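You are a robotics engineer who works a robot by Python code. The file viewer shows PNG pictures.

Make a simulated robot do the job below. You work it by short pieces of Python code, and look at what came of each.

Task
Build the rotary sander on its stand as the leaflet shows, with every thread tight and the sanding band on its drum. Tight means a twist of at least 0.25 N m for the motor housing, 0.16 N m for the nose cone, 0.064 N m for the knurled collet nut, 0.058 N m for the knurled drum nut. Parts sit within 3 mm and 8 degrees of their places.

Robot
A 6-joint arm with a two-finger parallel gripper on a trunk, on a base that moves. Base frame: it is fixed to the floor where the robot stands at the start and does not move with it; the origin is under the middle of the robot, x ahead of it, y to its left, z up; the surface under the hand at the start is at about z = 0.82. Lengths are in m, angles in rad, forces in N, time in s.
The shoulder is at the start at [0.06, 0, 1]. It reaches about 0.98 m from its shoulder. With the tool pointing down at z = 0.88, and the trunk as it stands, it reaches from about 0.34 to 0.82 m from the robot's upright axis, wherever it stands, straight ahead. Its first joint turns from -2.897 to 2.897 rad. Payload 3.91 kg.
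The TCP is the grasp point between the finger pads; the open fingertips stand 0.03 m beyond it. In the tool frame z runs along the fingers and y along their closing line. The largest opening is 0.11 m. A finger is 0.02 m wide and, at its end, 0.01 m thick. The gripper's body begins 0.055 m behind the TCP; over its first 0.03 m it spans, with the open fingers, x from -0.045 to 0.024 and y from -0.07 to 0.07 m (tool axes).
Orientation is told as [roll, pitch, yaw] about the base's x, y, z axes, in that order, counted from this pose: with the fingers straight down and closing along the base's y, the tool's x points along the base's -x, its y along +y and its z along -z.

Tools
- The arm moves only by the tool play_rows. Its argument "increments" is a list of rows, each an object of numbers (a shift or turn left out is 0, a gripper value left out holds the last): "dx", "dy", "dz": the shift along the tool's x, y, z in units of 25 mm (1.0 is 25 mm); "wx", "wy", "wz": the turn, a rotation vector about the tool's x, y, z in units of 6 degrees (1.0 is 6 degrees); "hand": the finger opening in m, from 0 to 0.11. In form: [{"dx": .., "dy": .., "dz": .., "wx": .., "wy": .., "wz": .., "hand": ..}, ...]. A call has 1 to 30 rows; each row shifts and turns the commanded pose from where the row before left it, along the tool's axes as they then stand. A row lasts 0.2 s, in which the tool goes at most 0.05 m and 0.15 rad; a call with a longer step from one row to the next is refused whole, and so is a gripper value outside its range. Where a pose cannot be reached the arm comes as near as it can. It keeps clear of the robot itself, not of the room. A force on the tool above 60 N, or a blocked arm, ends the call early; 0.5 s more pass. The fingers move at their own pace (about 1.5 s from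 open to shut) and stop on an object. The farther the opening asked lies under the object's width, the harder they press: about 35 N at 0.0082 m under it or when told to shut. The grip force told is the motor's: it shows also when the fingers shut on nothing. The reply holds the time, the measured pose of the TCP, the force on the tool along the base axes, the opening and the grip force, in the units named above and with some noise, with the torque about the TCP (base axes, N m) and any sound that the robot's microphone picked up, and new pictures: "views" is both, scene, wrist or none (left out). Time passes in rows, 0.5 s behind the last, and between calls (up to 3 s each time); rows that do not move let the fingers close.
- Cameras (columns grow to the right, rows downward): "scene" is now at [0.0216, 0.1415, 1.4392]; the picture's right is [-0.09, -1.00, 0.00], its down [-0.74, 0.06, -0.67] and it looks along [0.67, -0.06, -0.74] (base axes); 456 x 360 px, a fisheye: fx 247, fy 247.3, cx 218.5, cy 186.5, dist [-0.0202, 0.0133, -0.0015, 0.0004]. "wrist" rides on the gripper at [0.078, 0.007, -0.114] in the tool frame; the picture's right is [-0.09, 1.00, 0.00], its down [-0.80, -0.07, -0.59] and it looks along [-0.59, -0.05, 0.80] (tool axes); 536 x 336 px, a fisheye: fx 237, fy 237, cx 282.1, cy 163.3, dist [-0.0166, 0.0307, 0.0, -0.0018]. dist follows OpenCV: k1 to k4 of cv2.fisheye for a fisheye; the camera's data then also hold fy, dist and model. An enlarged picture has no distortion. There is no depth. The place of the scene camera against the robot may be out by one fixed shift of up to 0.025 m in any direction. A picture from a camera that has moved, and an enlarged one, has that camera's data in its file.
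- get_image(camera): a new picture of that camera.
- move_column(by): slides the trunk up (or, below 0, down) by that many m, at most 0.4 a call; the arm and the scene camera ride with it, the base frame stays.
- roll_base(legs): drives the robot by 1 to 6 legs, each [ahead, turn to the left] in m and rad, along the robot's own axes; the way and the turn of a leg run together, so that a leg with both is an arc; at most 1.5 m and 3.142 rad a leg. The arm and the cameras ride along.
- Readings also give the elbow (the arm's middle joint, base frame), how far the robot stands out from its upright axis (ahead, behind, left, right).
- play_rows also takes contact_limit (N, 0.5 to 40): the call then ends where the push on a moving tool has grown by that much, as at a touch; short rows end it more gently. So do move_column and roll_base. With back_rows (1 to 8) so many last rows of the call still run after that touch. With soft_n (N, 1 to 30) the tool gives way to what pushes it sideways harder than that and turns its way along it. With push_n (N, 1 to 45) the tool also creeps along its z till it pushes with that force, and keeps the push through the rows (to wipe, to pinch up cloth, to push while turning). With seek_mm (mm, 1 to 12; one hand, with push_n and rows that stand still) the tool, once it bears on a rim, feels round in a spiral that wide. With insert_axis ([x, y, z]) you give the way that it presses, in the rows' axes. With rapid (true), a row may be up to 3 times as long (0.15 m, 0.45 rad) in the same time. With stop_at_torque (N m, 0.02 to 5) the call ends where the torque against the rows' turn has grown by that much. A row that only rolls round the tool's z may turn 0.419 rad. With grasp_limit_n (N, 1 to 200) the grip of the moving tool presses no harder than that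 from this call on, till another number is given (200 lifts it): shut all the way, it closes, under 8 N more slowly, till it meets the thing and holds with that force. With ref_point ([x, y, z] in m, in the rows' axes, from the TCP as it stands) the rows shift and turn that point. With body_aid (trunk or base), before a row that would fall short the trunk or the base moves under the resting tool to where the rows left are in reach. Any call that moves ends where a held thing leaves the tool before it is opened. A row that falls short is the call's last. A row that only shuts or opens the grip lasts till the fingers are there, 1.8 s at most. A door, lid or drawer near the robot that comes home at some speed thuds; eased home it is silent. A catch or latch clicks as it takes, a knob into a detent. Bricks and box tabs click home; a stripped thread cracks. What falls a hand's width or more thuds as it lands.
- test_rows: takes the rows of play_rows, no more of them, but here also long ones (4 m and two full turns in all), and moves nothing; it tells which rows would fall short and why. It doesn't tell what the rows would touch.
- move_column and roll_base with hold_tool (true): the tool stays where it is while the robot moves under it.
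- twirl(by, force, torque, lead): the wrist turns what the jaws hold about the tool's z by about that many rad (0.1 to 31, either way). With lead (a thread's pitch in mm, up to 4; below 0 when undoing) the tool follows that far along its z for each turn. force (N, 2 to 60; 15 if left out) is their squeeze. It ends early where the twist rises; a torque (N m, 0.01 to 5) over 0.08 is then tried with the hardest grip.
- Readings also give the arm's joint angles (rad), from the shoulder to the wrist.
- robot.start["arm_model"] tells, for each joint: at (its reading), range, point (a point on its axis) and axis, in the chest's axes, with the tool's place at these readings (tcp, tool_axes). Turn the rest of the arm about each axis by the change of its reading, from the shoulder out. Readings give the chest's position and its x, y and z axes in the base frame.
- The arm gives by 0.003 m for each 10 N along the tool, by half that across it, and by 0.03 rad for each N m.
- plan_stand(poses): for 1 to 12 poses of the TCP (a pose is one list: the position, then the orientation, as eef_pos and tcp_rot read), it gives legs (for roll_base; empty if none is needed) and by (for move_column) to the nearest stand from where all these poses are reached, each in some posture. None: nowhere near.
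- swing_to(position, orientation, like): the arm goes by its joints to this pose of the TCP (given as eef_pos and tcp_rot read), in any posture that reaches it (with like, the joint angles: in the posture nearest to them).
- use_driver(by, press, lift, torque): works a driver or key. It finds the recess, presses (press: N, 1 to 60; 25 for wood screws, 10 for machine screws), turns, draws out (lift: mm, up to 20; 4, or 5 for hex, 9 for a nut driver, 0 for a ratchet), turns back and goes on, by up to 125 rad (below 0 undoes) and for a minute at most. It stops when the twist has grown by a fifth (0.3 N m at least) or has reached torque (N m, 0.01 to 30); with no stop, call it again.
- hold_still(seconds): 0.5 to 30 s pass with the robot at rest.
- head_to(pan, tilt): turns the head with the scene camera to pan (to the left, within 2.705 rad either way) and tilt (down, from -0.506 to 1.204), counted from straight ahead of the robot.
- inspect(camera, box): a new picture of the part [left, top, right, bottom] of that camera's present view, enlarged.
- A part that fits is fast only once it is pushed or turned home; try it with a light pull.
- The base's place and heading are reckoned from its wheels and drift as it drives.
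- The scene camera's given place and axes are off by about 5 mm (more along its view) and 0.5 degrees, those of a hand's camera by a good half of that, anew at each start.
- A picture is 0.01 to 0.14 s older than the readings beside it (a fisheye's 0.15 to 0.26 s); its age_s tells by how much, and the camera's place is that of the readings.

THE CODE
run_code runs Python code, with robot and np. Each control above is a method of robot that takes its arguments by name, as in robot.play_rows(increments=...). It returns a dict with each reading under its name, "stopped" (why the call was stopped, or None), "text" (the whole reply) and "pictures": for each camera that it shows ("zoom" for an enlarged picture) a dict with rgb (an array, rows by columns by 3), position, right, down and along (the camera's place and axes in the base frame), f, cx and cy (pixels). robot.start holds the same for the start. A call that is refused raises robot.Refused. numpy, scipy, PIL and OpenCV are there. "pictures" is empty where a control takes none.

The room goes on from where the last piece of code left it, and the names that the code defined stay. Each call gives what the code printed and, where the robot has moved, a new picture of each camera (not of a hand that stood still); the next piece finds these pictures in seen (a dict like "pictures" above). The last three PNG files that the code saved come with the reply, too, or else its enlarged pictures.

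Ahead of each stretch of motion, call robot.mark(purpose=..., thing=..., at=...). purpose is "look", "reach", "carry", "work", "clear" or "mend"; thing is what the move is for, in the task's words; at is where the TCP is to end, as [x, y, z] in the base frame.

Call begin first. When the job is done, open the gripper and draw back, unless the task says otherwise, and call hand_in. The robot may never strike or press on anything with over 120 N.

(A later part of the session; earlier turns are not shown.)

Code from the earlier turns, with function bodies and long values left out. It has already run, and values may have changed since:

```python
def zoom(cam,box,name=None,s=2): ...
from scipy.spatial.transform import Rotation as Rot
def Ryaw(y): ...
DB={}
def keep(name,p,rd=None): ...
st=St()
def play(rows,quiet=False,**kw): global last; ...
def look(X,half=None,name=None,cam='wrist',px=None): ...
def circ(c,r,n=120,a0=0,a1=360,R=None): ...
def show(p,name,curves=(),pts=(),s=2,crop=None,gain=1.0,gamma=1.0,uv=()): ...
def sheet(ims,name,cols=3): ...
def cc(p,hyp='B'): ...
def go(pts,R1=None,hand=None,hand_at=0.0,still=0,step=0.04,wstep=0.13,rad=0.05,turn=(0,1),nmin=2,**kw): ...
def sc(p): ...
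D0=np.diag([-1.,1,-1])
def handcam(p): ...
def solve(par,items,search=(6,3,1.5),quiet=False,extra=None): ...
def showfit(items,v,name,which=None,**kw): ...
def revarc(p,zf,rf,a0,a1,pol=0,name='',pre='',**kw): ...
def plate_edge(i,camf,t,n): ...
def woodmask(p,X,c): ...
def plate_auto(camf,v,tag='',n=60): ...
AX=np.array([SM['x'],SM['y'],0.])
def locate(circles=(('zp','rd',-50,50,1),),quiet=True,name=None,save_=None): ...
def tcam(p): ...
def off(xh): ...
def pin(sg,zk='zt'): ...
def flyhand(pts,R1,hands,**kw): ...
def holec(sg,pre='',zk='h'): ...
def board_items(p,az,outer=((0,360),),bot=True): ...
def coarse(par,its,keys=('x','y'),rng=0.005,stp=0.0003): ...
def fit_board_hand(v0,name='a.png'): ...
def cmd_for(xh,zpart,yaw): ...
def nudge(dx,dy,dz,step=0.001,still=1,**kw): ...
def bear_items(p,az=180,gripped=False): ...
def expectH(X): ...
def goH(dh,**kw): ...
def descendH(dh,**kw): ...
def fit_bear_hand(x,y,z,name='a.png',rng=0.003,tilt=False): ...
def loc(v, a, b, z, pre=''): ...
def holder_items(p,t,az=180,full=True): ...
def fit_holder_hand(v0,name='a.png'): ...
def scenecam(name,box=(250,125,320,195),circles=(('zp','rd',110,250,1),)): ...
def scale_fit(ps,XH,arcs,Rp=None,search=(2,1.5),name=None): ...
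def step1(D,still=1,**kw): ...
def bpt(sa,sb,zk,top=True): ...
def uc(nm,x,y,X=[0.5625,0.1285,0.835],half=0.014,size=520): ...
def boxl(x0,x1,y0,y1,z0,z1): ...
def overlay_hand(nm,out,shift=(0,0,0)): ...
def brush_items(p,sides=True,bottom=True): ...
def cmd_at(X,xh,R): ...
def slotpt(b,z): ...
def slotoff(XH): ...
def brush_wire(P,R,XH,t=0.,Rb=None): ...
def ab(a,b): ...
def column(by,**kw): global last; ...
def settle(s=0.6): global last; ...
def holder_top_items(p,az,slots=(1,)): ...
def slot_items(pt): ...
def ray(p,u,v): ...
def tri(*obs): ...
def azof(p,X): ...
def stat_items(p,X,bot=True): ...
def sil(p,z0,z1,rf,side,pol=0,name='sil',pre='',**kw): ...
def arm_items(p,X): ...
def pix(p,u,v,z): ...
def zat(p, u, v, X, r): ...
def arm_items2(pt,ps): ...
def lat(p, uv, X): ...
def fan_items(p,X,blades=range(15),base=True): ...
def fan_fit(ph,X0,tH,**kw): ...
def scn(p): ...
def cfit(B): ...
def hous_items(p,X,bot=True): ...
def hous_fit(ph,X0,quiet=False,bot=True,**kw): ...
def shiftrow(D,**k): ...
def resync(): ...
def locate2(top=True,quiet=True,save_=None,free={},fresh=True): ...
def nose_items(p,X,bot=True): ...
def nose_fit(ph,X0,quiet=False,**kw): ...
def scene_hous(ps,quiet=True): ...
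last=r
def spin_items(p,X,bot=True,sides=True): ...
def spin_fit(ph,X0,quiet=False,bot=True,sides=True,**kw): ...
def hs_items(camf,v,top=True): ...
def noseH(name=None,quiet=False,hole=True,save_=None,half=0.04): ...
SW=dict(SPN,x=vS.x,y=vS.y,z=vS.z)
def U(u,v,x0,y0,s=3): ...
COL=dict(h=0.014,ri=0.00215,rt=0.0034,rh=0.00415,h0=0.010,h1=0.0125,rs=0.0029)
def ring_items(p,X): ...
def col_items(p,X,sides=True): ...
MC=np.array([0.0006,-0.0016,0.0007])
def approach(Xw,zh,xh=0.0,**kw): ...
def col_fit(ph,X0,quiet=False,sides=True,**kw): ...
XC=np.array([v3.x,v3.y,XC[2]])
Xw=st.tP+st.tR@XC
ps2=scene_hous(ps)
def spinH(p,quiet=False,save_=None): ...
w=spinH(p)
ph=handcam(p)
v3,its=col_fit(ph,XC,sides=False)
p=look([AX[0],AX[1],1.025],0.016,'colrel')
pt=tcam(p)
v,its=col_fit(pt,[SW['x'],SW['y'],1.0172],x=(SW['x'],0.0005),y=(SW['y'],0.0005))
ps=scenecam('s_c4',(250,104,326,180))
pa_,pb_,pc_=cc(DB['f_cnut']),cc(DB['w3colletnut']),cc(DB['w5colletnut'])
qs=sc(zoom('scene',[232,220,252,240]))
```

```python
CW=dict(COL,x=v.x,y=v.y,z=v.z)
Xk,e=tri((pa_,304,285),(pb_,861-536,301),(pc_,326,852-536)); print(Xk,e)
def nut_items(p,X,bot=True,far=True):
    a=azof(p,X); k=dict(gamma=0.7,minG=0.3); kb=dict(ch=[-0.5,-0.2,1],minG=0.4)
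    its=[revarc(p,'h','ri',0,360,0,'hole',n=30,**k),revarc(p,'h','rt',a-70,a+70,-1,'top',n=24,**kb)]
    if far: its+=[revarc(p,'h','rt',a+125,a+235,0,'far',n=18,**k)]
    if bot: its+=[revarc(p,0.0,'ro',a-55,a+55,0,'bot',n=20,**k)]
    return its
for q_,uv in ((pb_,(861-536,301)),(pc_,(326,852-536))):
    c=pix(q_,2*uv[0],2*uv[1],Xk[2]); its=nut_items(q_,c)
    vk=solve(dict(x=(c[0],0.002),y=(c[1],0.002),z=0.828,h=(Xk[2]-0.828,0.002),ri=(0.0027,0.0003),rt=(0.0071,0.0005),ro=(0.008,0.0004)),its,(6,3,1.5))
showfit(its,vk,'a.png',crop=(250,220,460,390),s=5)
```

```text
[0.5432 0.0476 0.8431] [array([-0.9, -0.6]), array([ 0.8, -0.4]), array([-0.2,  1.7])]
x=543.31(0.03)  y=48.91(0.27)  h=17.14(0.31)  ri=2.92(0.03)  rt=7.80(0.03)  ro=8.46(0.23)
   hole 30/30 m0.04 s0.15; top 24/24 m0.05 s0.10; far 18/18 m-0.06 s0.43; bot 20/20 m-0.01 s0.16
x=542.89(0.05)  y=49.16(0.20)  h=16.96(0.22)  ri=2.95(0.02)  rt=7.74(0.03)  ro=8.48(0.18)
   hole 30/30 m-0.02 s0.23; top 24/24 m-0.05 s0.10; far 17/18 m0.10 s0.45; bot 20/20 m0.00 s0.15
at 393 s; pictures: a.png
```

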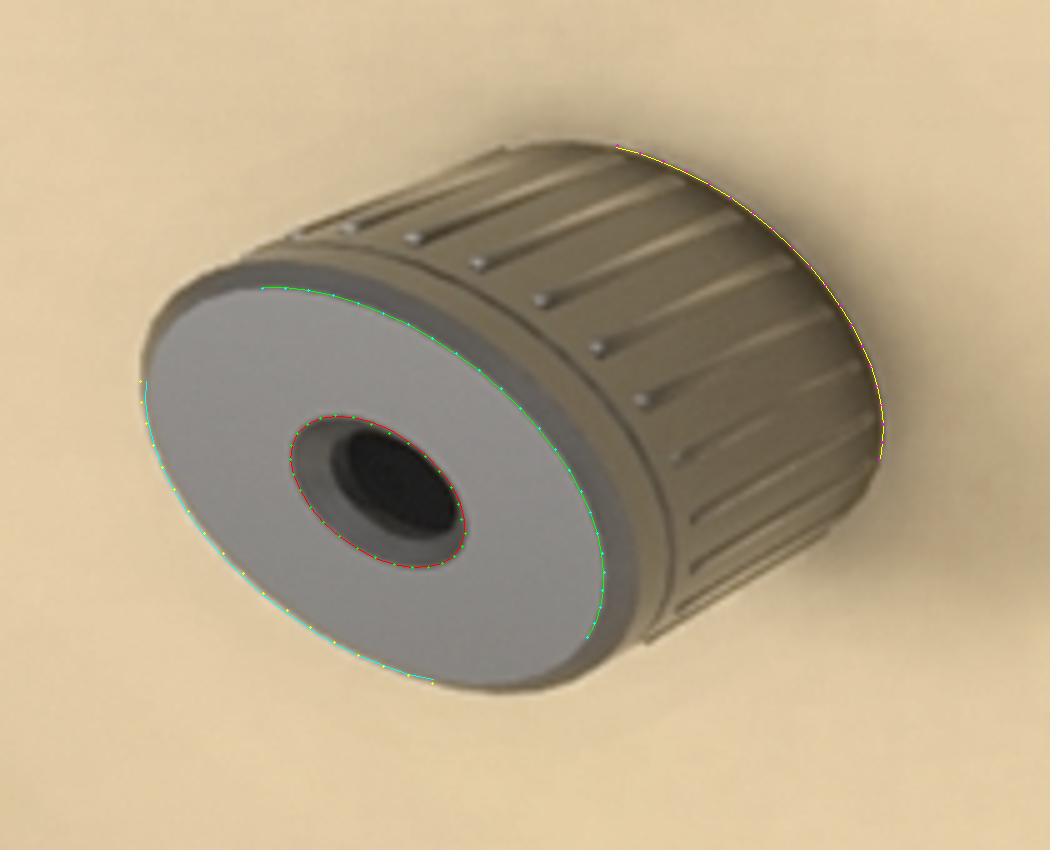

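```python
NUT=dict(h=0.017,ri=0.00293,rt=0.00776,ro=0.0085)
kx=np.array([0.5431,0.049])
hov=np.r_[kx,0.884]-MC
robot.mark(purpose='reach',thing='knurled collet nut',at=[float(kx[0]),float(kx[1]),0.862])
flyhand([st.P+[0,0,0.045],hov+[0.03,-0.008,0.09],hov],None,[(0.2,0.028)],still=4,rad=0.025,step=0.045)
p=look([kx[0],kx[1],0.836],0.018,'nuthov'); pw=cc(p)
its=nut_items(pw,kx); par={**NUT,'x':(kx[0],0.003),'y':(kx[1],0.003),'z':0.828}
v=solve(coarse(par,its,rng=0.005,stp=0.0003),its,(4,2,1.2)); showfit(its,v,'b.png'); kw_=np.array([v.x,v.y,0.828]); print(expectH(kw_)*1000,last['joint angles'])
look([0.601,0.093,0.834],0.016,'k_band')
```

```text
t=396.1 P=[0.5429, 0.0503, 0.8827] rot=[-0.001, -0.001, -0.702] F=[0.3, -0.3, 0.5] T=[0.06, 0.0, 0.0] gap=0.0283 grip=0.1 meanF=[-0.3, 0.22, 0.02]
  rows 17 meas-cmd [ 0.4 -0.3 -0.6]
x=541.34(0.02)  y=51.40(0.02)
   hole 29/30 m-0.53 s0.26; top 1/24 m0.80 s0.00; far 7/18 m0.20 s0.63; bot 20/20 m-0.04 s0.25
[ -1.9535  -0.1086 -54.6982] [-0.058, 0.188, 0.0, 2.414, 0.002, 0.539, 1.096]
at 396 s; pictures: scene, wrist, b.png
```

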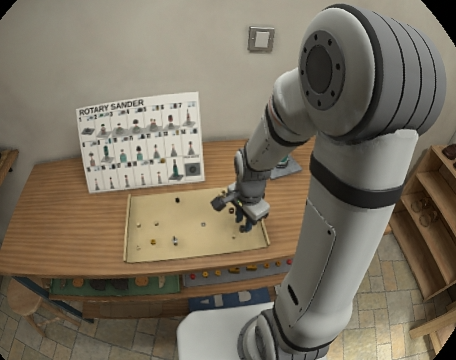

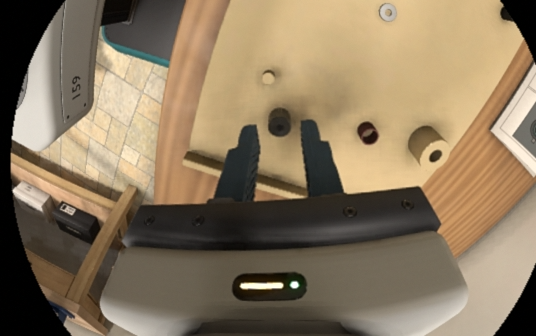

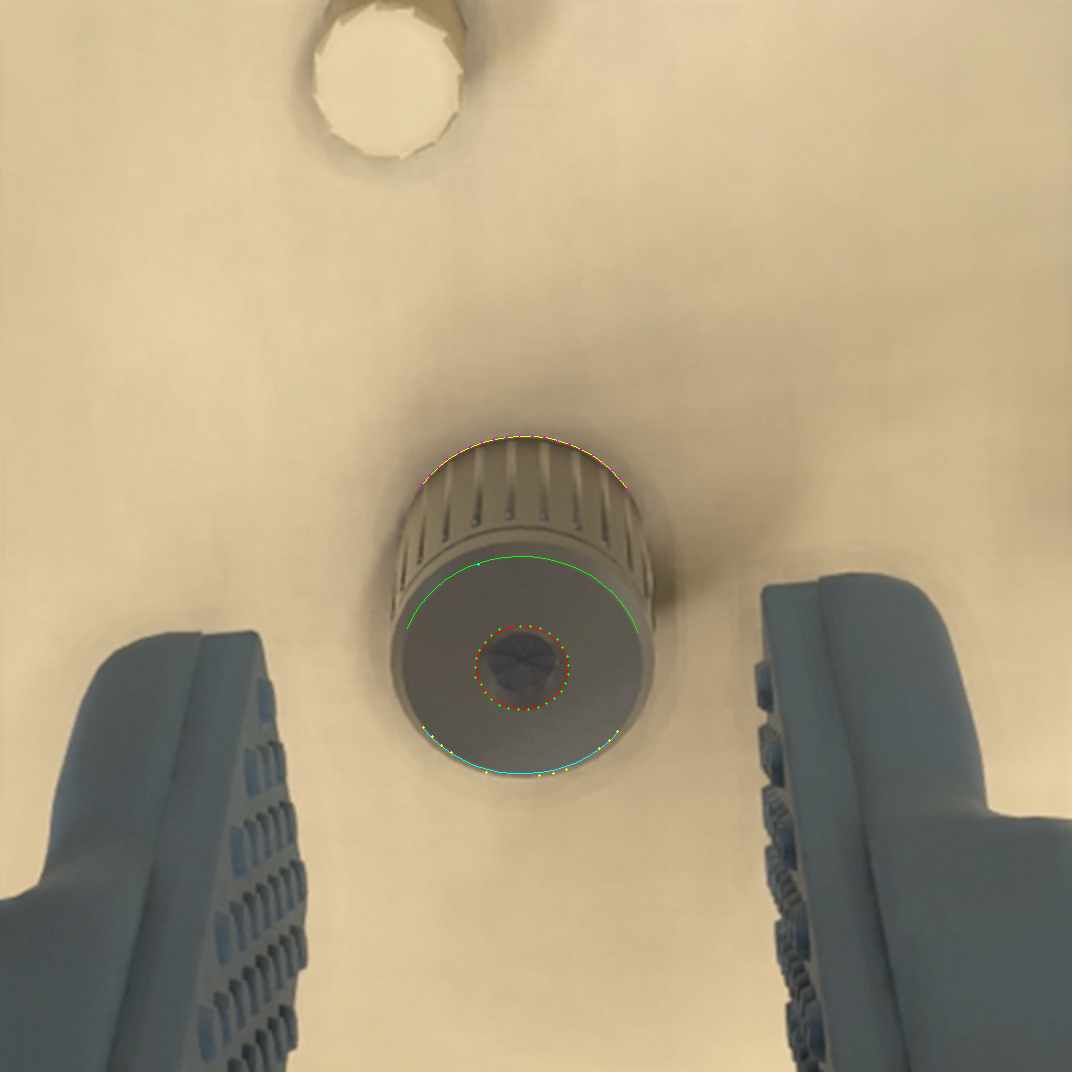

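```python
def nut_items(p,X,bot=True,sides=True):
    a=azof(p,X); k=dict(gamma=0.7,minG=0.3)
    its=[revarc(p,lambda v:v.h-v.c,'ro',a+125,a+235,0,'far',n=18,**k),revarc(p,'hg','ro',a-50,a+50,1,'groove',n=18,sig=0.7,**k)]
    if sides: its+=[revarc(p,lambda v:v.h-v.c,'ro',a+s*85,a+s*120,0,'side',n=8,**k) for s in(-1,1)]
    if bot: its+=[revarc(p,0.0,'ro',a-55,a+55,0,'bot',n=20,**k)]
    return its
its=nut_items(pw,kw_); hg=zat(pw,522,526,kw_,0.0085)-0.828
v=solve({**NUT,'x':(v.x,0.001),'y':(v.y,0.001),'z':0.828,'ro':(0.0085,0.0002),'c':(0.0007,0.0003),'hg':(hg,0.001)},its,(3,2,1.2)); NUT.update(ro=v.ro,c=v.c,hg=v.hg); kw_=np.array([v.x,v.y,0.828])
approach(kw_,-0.0342,hand=0.025,hand_at=0.5)
def nut_fit(ph,X0,quiet=False,sides=True,**kw):
    its=nut_items(ph,X0,sides=sides); par={**NUT,'x':(X0[0],0.003),'y':(X0[1],0.003),'z':X0[2],**kw}
    return solve(coarse(par,its,rng=0.0025,stp=0.0002),its,(3,2,1.2),quiet=quiet),its
e2=expectH(kw_); print(e2*1000)
ph=handcam(look(kw_+[0,0,0.008],0.018,'nutlow')); v,its=nut_fit(ph,e2,z=(e2[2],0.001)); showfit(its,v,'a.png')
```

```text
ro=8.50(0.03)  x=541.33(0.03)  y=51.40(0.03)  c=0.80(0.13)  hg=13.98(0.06)
   far 18/18 m0.03 s0.16; groove 18/18 m-0.01 s0.23; side 8/8 m-0.11 s0.12; side 8/8 m0.10 s0.14; bot 20/20 m0.00 s0.22
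step [ -2.61   0.44 -21.8 ]
t=398.1 P=[0.5413, 0.0516, 0.8606] rot=[-0.001, -0.001, -0.702] F=[0.1, 0.5, -0.1] T=[-0.01, 0.0, 0.01] gap=0.0261 grip=0.0 meanF=[0.1, 0.13, -0.16]
  rows 7 meas-cmd mm [ 0.51 -1.02 -0.9 ] mrad [-1.4 -0.1 -2. ]
[  0.1192  -0.1001 -32.6003]
x=1.21(0.08)  y=-0.88(0.02)  z=-33.56(0.14)
   far 12/18 m0.16 s0.44; groove 18/18 m0.19 s0.16; side 8/8 m-0.00 s0.17; side 8/8 m0.13 s0.18; bot 20/20 m-0.18 s0.20
at 398 s; pictures: scene, wrist, a.png
```

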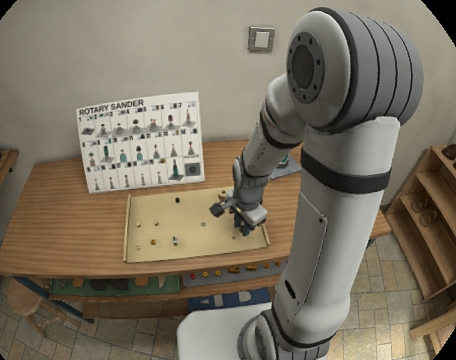

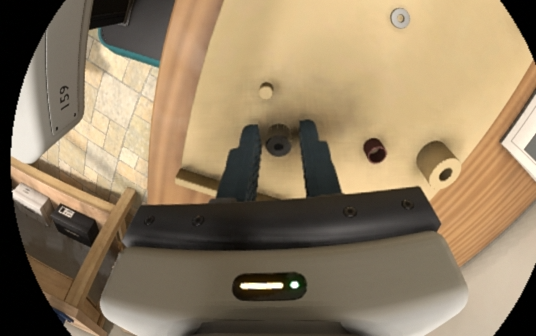

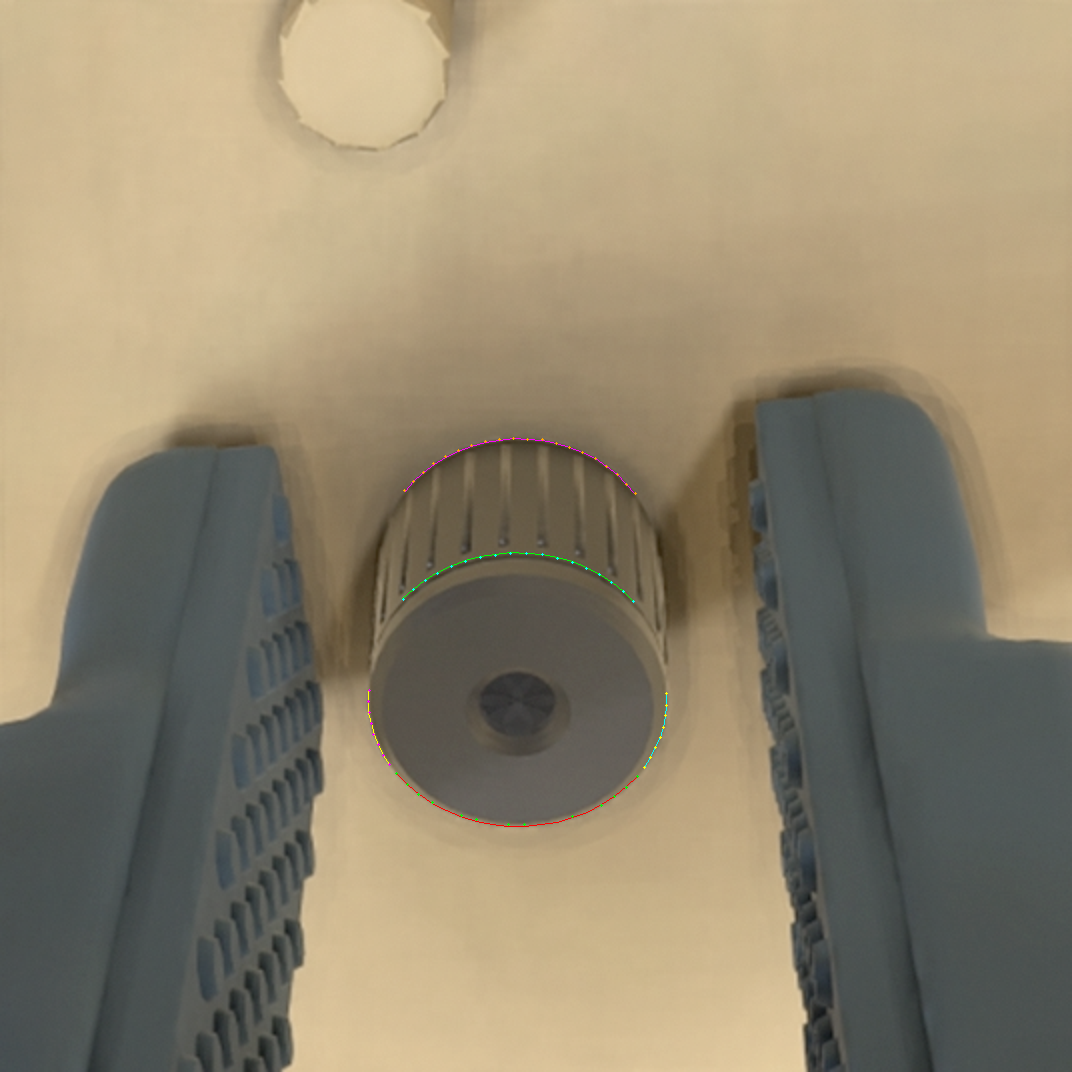

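```python
step1((st.R@D0)@np.array([0.0011,-0.0007,0.0]),still=1)
r=play([{'hand':0.010}]+[{'dx':0.0}]*3,grasp_limit_n=15)
ph=handcam(look(kw_+[0,0,0.008],0.018,'nuthold')); v,its=nut_fit(ph,[0.0,0,v.z],z=(v.z,0.001),sides=False); showfit(its,v,'a.png')
```

```text
t=398.9 P=[0.5432, 0.0516, 0.8621] rot=[-0.001, -0.001, -0.702] F=[0.3, -0.3, -0.9] T=[0.0, 0.0, -0.01] gap=0.0247 grip=0.2
  rows 2 meas-cmd mm [2.02 0.22 0.6 ] mrad [-1.4 -0.1 -2. ]
t=400.5 P=[0.5412, 0.0519, 0.8615] rot=[-0.001, -0.001, -0.702] F=[-0.2, -0.3, 1.1] T=[-0.01, 0.0, 0.02] gap=0.0163 grip=13.5 meanF=[-0.11, -0.09, 0.25]
x=0.31(0.14)  y=-0.02(0.03)  z=-33.84(0.27)
   far 10/18 m0.42 s0.54; groove 18/18 m0.25 s0.28; bot 19/20 m-0.18 s0.17
at 401 s; pictures: scene, wrist, a.png
```

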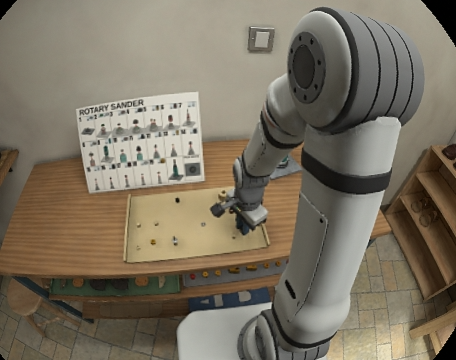

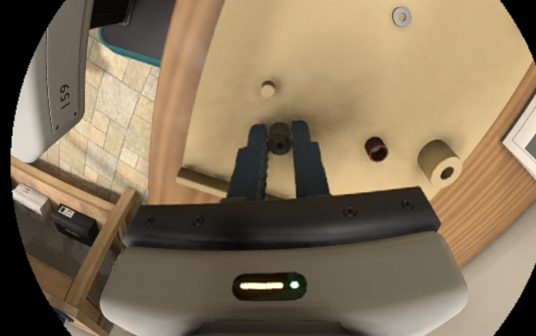

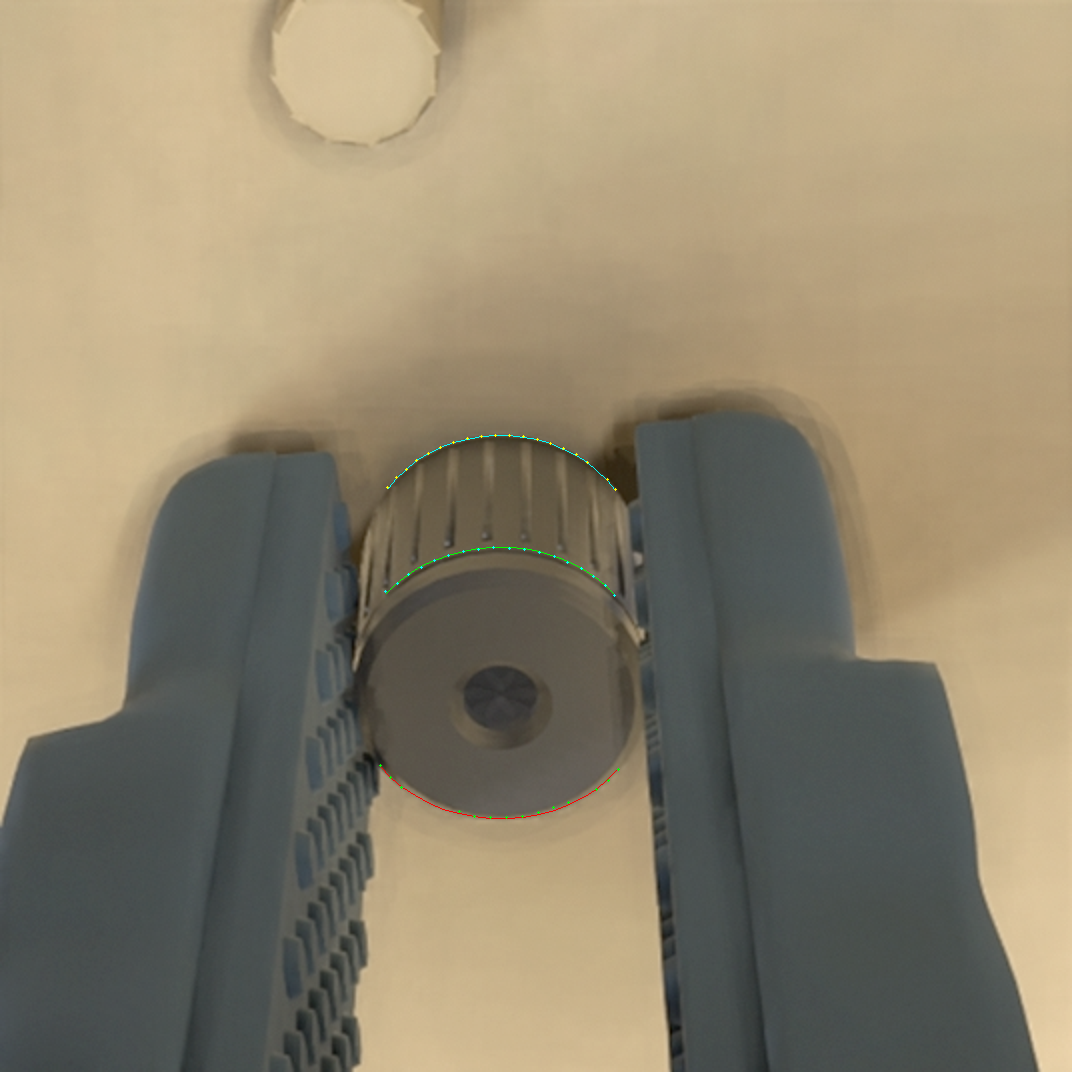

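```python
XK=np.array([v.x,v.y,v.z])
OFFS=np.array([0.001,-0.0007,0.0002]); R10=Ryaw(0.6)
tgt=cmd_at([0.8556,-0.0368,1.040],XK,R10)
robot.mark(purpose='carry',thing='knurled collet nut',at=[float(x) for x in tgt-[0,0,0.016]])
go([st.P+[0,0,0.10],tgt+[-0.10,0.028,0.014],tgt],R1=R10,turn=(0.1,0.85),still=4,rad=0.05,step=0.045)
vn=noseH(hole=False); off(XK)
p=look(st.tP+st.tR@XK,0.02,'nuthov2'); ph=handcam(p); v3,its=nut_fit(ph,XK,sides=False); showfit(its,v3,'a.png')
w=spinH(p); Xw=st.tP+st.tR@XK; print('nut-spindle',(Xw[:2]-[w.x,w.y])*1000)
ps=scenecam('s_k1',(250,98,326,174)); ps2=scene_hous(ps)
show(ps2,'b.png',curves=[circ(Xw,0.0085),circ(Xw+[0,0,0.0162],0.0085),circ([w.x,w.y,w.z+0.0125],0.007)],s=8,crop=(175,70,285,190))
```

```text
t=404.8 P=[0.8544, -0.0396, 1.0726] rot=[0.005, -0.006, 0.598] F=[-0.1, -1.4, -0.6] T=[0.03, -0.01, -0.02] gap=0.0163 grip=13.5 meanF=[0.13, 0.05, -0.44]
  rows 21 meas-cmd mm [ 0.07 -3.34 -1.04] mrad [ 7.5 -2.1 -2. ]
true [ 855.2   -38.17 1073.1 ] -cmd [ 0.87 -1.92 -0.55] [ 9.3 -0.9 -0.8] -meas [0.8  1.43 0.5 ] [1.8 1.2 1.2] -A [-0.07  2.01  0.47] [ 3.2 -1.   2.7] n 244
ro=20.50(0.03)  x=1.49(0.08)  y=0.15(0.02)  z=-105.58(0.20)
   top 40/40 m0.01 s0.21; bot 42/42 m-0.01 s0.17
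by nose: true [ 854.44  -38.13 1073.07] -cmd [ 0.1  -1.88 -0.58]
  part - axis: -1.03 -1.34  z 1039.22
x=0.33(0.02)  y=-0.03(0.02)
   far 14/18 m0.04 s0.54; groove 1/18 m-0.50 s0.62; bot 16/20 m0.04 s0.28
x=855.37(0.03)  y=-36.61(0.02)
   bot 20/20 m-0.08 s0.35; neck 0/20 m1.29 s0.00; sil 10/10 m-0.21 s0.12; sil 10/10 m-0.08 s0.14
nut-spindle [-0.594  -1.1119]
at 405 s; pictures: scene, wrist, a.png, b.png
```

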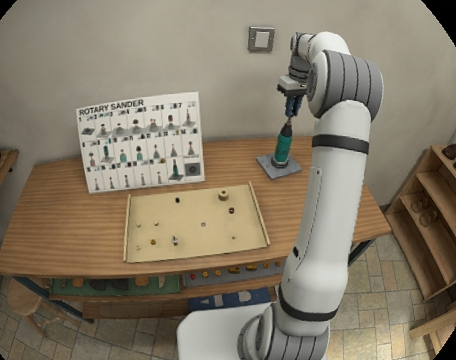

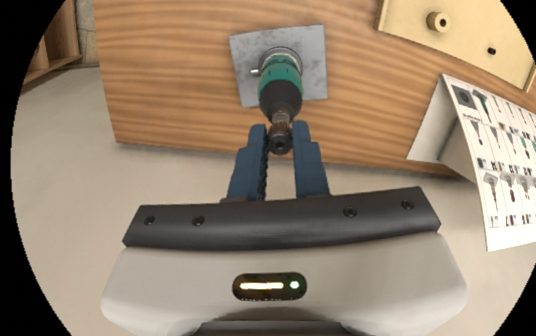

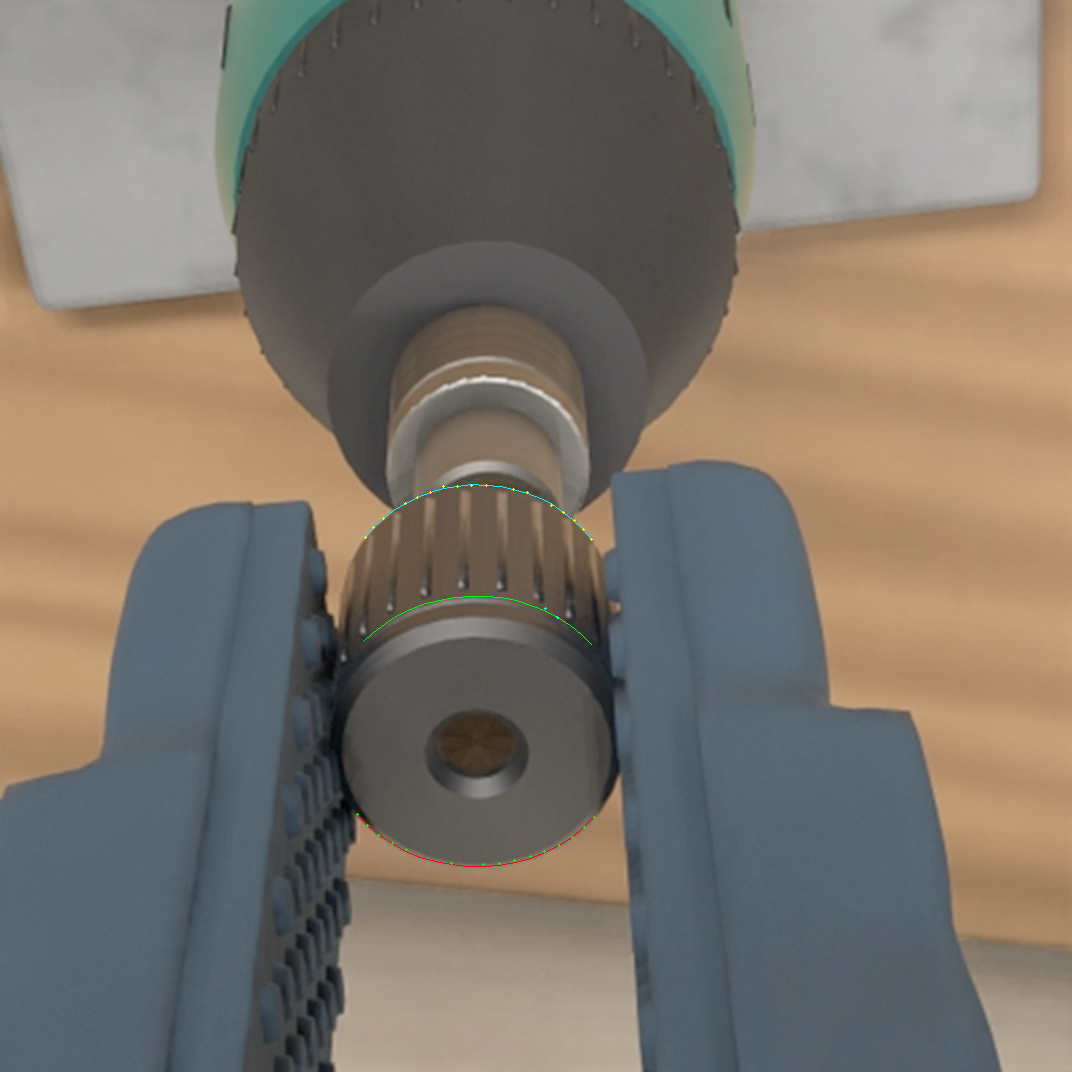

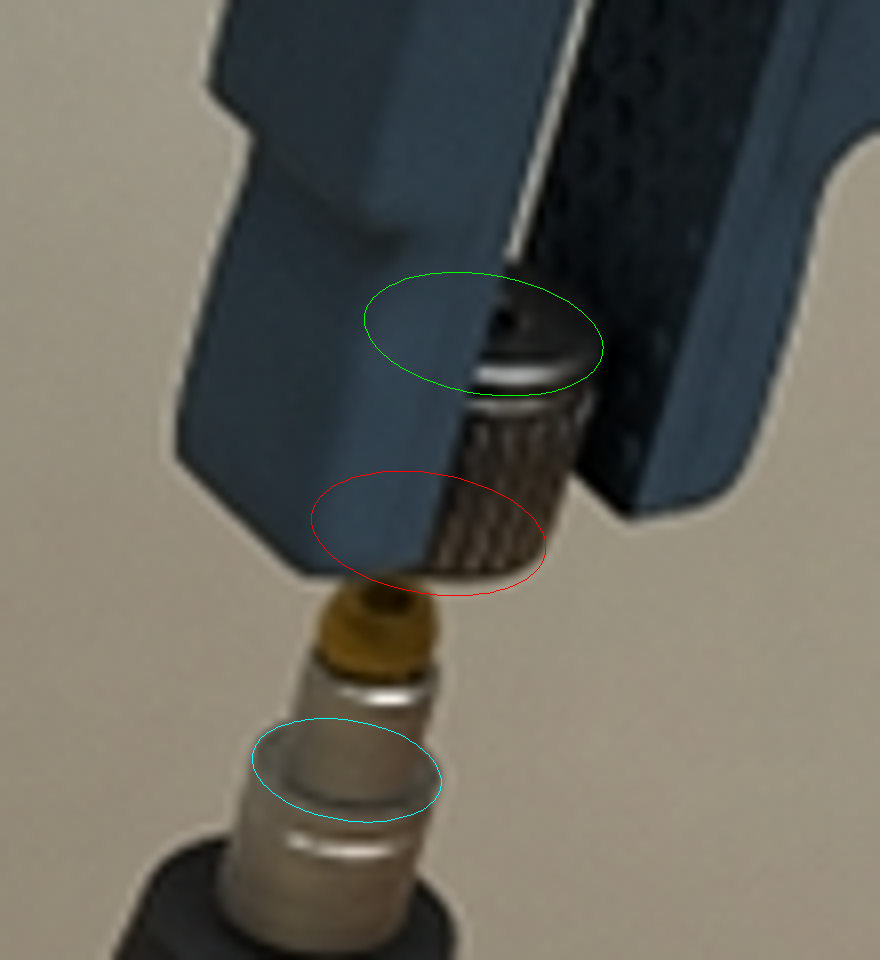

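```python
nudge(0.0002,0.0004,-0.0098,step=0.003,still=4)
vn=noseH(hole=False); off(XK)
p=look(st.tP+st.tR@XK,0.02,'nuthov3'); ph=handcam(p); v3,its=nut_fit(ph,XK,sides=False); showfit(its,v3,'a.png')
def spinH(p,quiet=False,save_=None):
    pt=tcam(p); a=azof(pt,AX); k=dict(gamma=0.8,minG=0.3)
    its=[revarc(pt,0.0,'ro',a-50,a+50,-1,'bot',n=20,**k)]+[sil(pt,0.001,0.005,'ro',s,-1,n=8,**k) for s in(-1,1)]
    v=solve({**SW,'x':(SW['x'],0.001),'y':(SW['y'],0.001)},its,(6,3,1.2),quiet=quiet)
    if save_: showfit(its,v,save_)
    return v
w=spinH(p); Xw=st.tP+st.tR@XK; print('nut-spindle',(Xw[:2]-[w.x,w.y])*1000)
ps=scenecam('s_k2',(250,98,326,174)); show(ps,'b.png',s=8,crop=(175,70,285,190))
```

```text
t=406.9 P=[0.8558, -0.0369, 1.0624] rot=[0.005, -0.006, 0.598] F=[-0.2, 0.6, -0.1] T=[0.01, 0.03, 0.0] gap=0.0163 grip=13.1 meanF=[0.12, -0.02, -0.36]
  rows 10 meas-cmd mm [ 1.27 -1.04 -1.44] mrad [ 7.5 -2.1 -2. ]
true [ 855.45  -36.   1062.14] -cmd [ 0.92 -0.15 -1.71] [ 9.4  0.2 -0.7] -meas [-0.35  0.9  -0.26] [1.9 2.3 1.3] -A [0.42 2.23 1.42] [4.7 0.7 2.8] n 242
ro=20.50(0.03)  x=0.34(0.08)  y=-1.57(0.02)  z=-94.60(0.20)
   top 40/40 m-0.01 s0.26; bot 42/42 m0.00 s0.20
by nose: true [ 854.43  -35.98 1062.1 ] -cmd [-0.1  -0.12 -1.75]
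  part - axis: -1.03 0.81  z 1028.26
x=0.28(0.02)  y=-0.04(0.03)
   far 9/18 m0.13 s0.52; groove 2/18 m0.04 s0.72; bot 16/20 m0.04 s0.41
x=855.44(0.02)  y=-36.65(0.02)
   bot 20/20 m0.01 s0.27; sil 8/8 m-0.33 s0.10; sil 8/8 m-0.20 s0.14
nut-spindle [-0.66    1.0768]
at 407 s; pictures: scene, wrist, a.png, b.png
```

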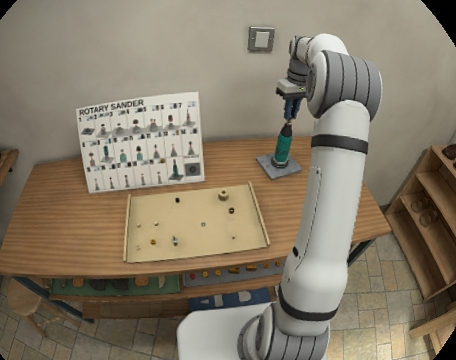

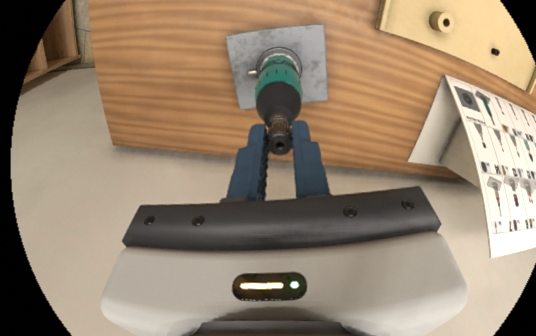

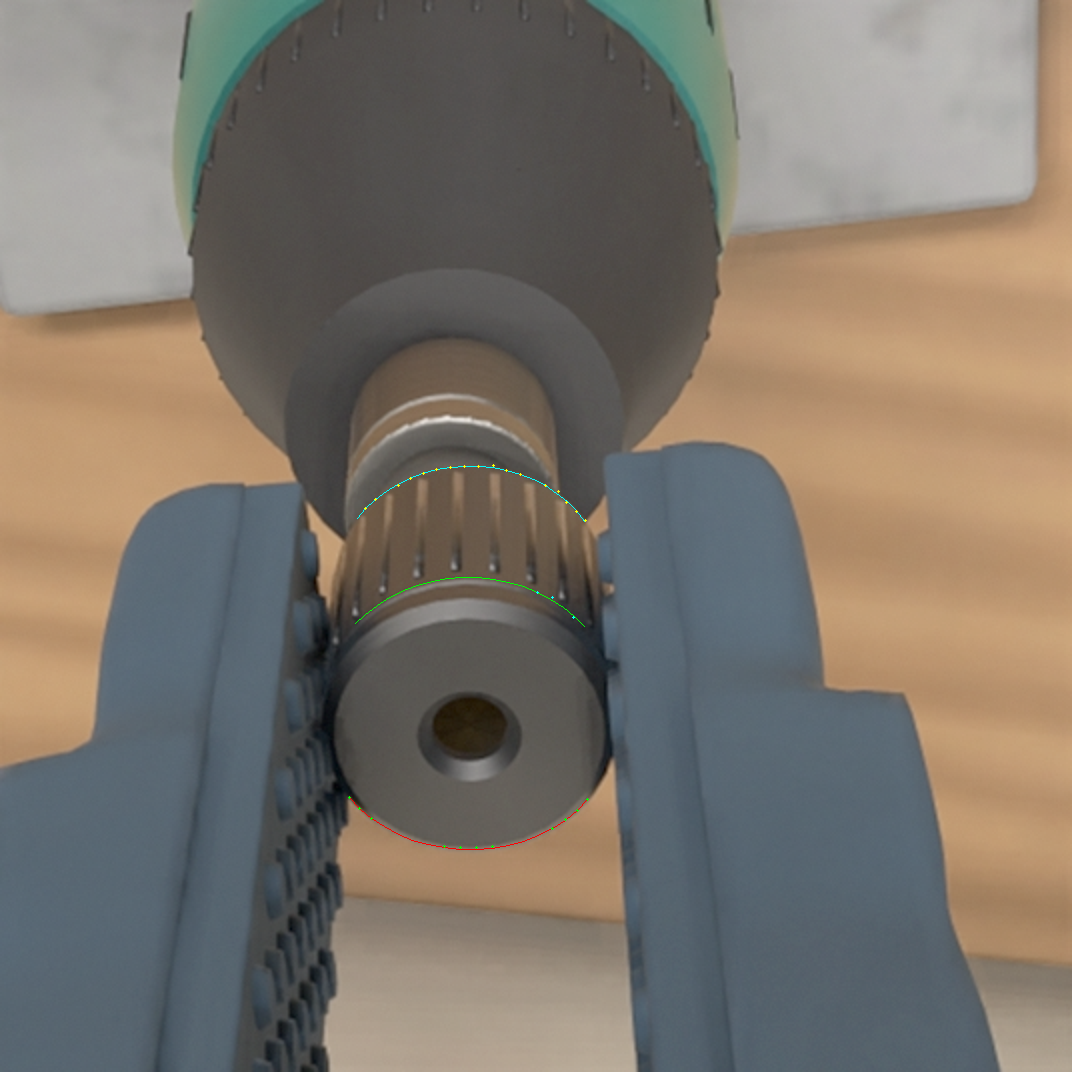

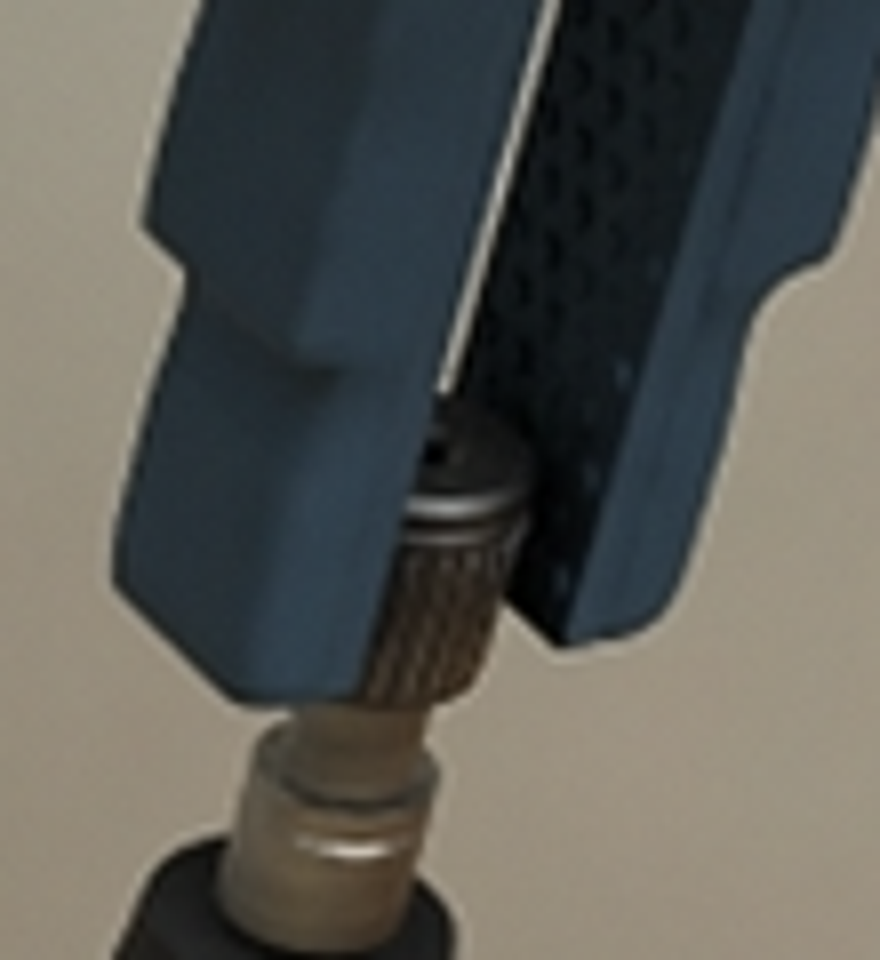

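```python
P0=st.P.copy(); Rc=Rot.from_rotvec([-0.008,0,0]).as_matrix()@st.R
r=go([P0+[0.0005,-0.0006,-0.0005],P0+[0.0005,-0.0006,-0.008]],R1=Rc,turn=(0,0.2),step=0.0015,still=3,contact_limit=3,rad=0.0004)
if r['stopped']: settle(0.6)
vn=noseH(hole=False); off(XK)
p=look(st.tP+st.tR@XK,0.02,'nuthov4'); ph=handcam(p); v3,its=nut_fit(ph,XK,sides=False); showfit(its,v3,'a.png')
w=spinH(p); Xw=st.tP+st.tR@XK; print('nut-spindle',(Xw[:2]-[w.x,w.y])*1000)
ps=scenecam('s_k3',(250,98,326,174)); show(ps,'b.png',s=8,crop=(175,70,285,190))
```

```text
t=409.6 P=[0.8555, -0.0379, 1.0552] rot=[-0.004, -0.001, 0.6] F=[1.0, 0.1, 1.5] T=[0.05, 0.02, 0.01] gap=0.0163 grip=12.9 meanF=[0.36, 0.05, 2.26] STOP:stopped in row 11: the force on the tool changed by as much as was asked; the commanded pose now lies on the row's line, as far along as the tool got
  rows 12 meas-cmd mm [ 0.47 -1.44 -0.64] mrad [ 5.3 -3.1  0. ]
t=410.2 P=[0.8555, -0.0379, 1.0552] rot=[-0.004, -0.001, 0.6] F=[-0.5, 0.1, 0.6] T=[-0.02, 0.03, 0.02] gap=0.0163 grip=13.4 meanF=[0.22, 0.09, 0.76]
true [ 857.21  -36.76 1055.14] -cmd [ 2.18 -0.3  -0.71] [ 8.9 -1.6 -0.6] -meas [ 1.71  1.14 -0.06] [ 3.7  1.5 -0.6] -A [0.01 0.25 2.49] [3.6 0.6 0.3] n 243
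ro=20.56(0.03)  x=-0.29(0.09)  y=0.85(0.02)  z=-87.59(0.21)
   top 40/40 m-0.03 s0.20; bot 42/42 m-0.02 s0.24
by nose: true [ 856.26  -36.68 1055.09] -cmd [ 1.22 -0.22 -0.76]
  part - axis: 0.82 -0.24  z 1021.24
x=0.32(0.02)  y=-0.00(0.03)
   far 10/18 m-0.07 s0.64; groove 1/18 m-0.60 s0.48; bot 19/20 m0.01 s0.48
x=856.56(0.02)  y=-36.70(0.02)
   bot 20/20 m0.01 s0.21; sil 8/8 m-0.56 s0.07; sil 8/8 m-0.24 s0.09
nut-spindle [0.0727 0.0833]
at 410 s; pictures: scene, wrist, a.png, b.png
```

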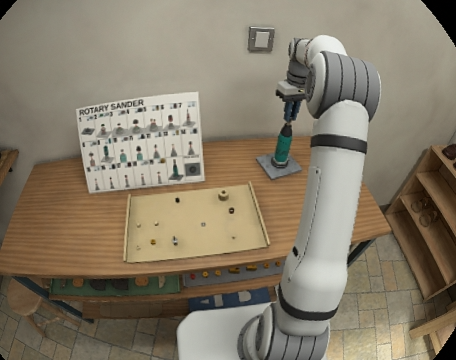

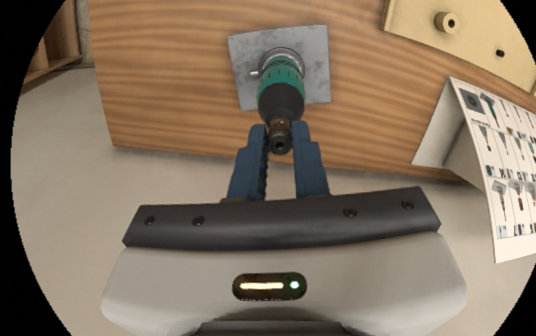

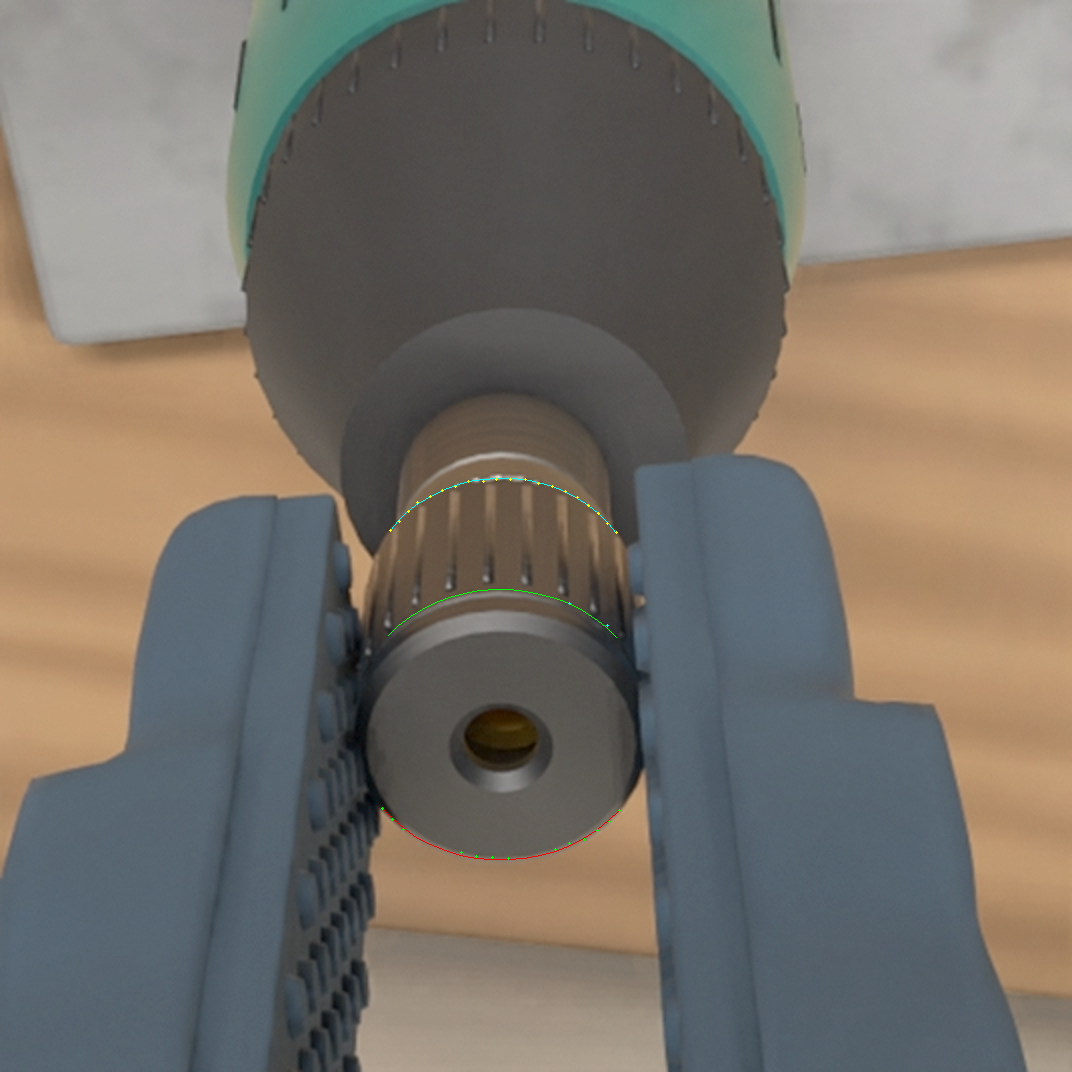

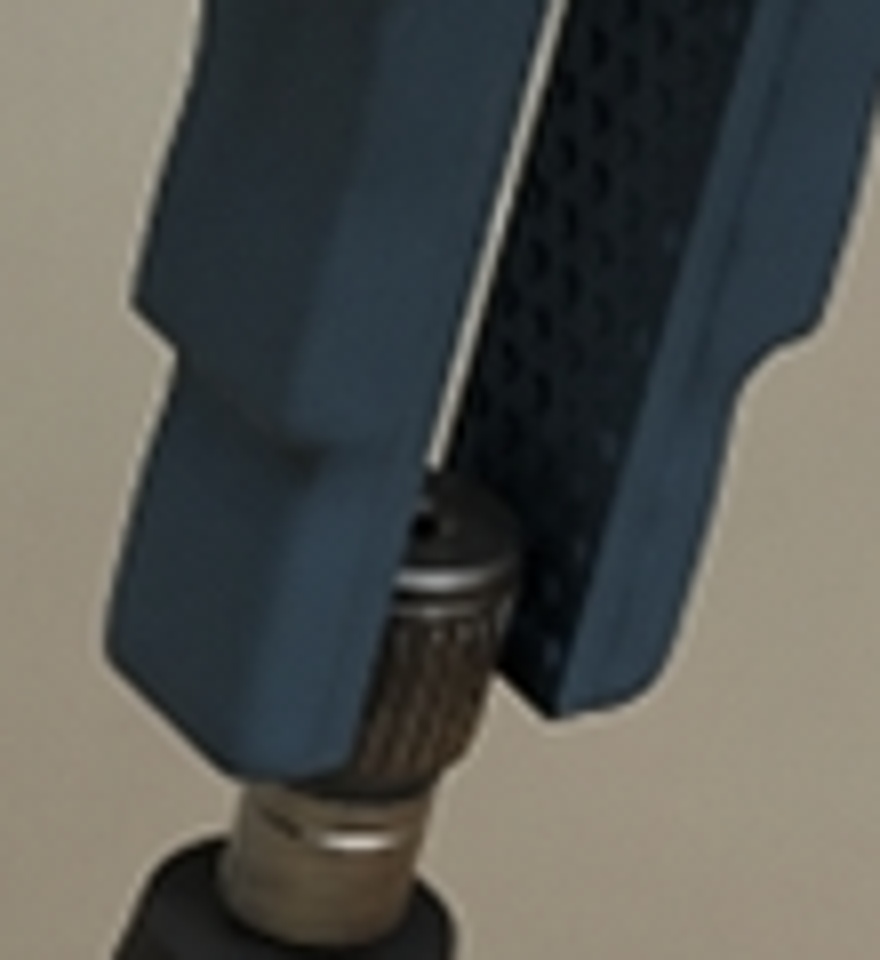

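```python
robot.mark(purpose='work',thing='knurled collet nut',at=[0.8558,-0.0364,1.053])
rows=[shiftrow([-0.0005,0.0001,0],wz=1.2)]+[{'wz':2.4}]+[{'wz':3.0}]*8+[{'wz':2.0},{'wz':1.0}]+[{'dx':0.0}]*3
r=play(rows,push_n=3,stop_at_torque=0.1)
resync(); vn=noseH(hole=False); off(XK)
p=look(st.tP+st.tR@XK,0.02,'nutt1'); ph=handcam(p); v3,its=nut_fit(ph,XK,sides=False); showfit(its,v3,'a.png')
ps=scenecam('s_k4',(250,98,326,174)); show(ps,'b.png',s=8,crop=(175,70,285,190))
```

```text
t=413.4 P=[0.8552, -0.0376, 1.0547] rot=[0.002, 0.001, -2.611] F=[0.0, 0.3, 1.2] T=[0.05, 0.04, 0.0] gap=0.0163 grip=13.5 meanF=[0.43, 0.81, 2.73]
true [ 854.46  -32.5  1054.98] -cmd [0.26 3.5  0.28] [-22.3  -2.4   2.3] -meas [-0.74  5.1   0.28] [-21.1  -0.5   1.3] -A [-4.52  5.53  1.16] [-22.4   0.3  -1.6] n 204
ro=20.33(0.05)  x=-2.09(0.09)  y=0.36(0.04)  z=-87.58(0.20)
   top 21/40 m0.10 s0.65; bot 17/42 m0.06 s0.47
by nose: true [ 853.66  -37.02 1055.07] -cmd [-0.54 -1.02  0.37]
  part - axis: -2.37 -0.83  z 1021.23
x=0.46(0.01)  y=-0.01(0.02)
   far 18/18 m-0.06 s0.16; groove 16/18 m0.09 s0.16; bot 7/20 m-0.85 s0.55
at 413 s; pictures: scene, wrist, a.png, b.png
```

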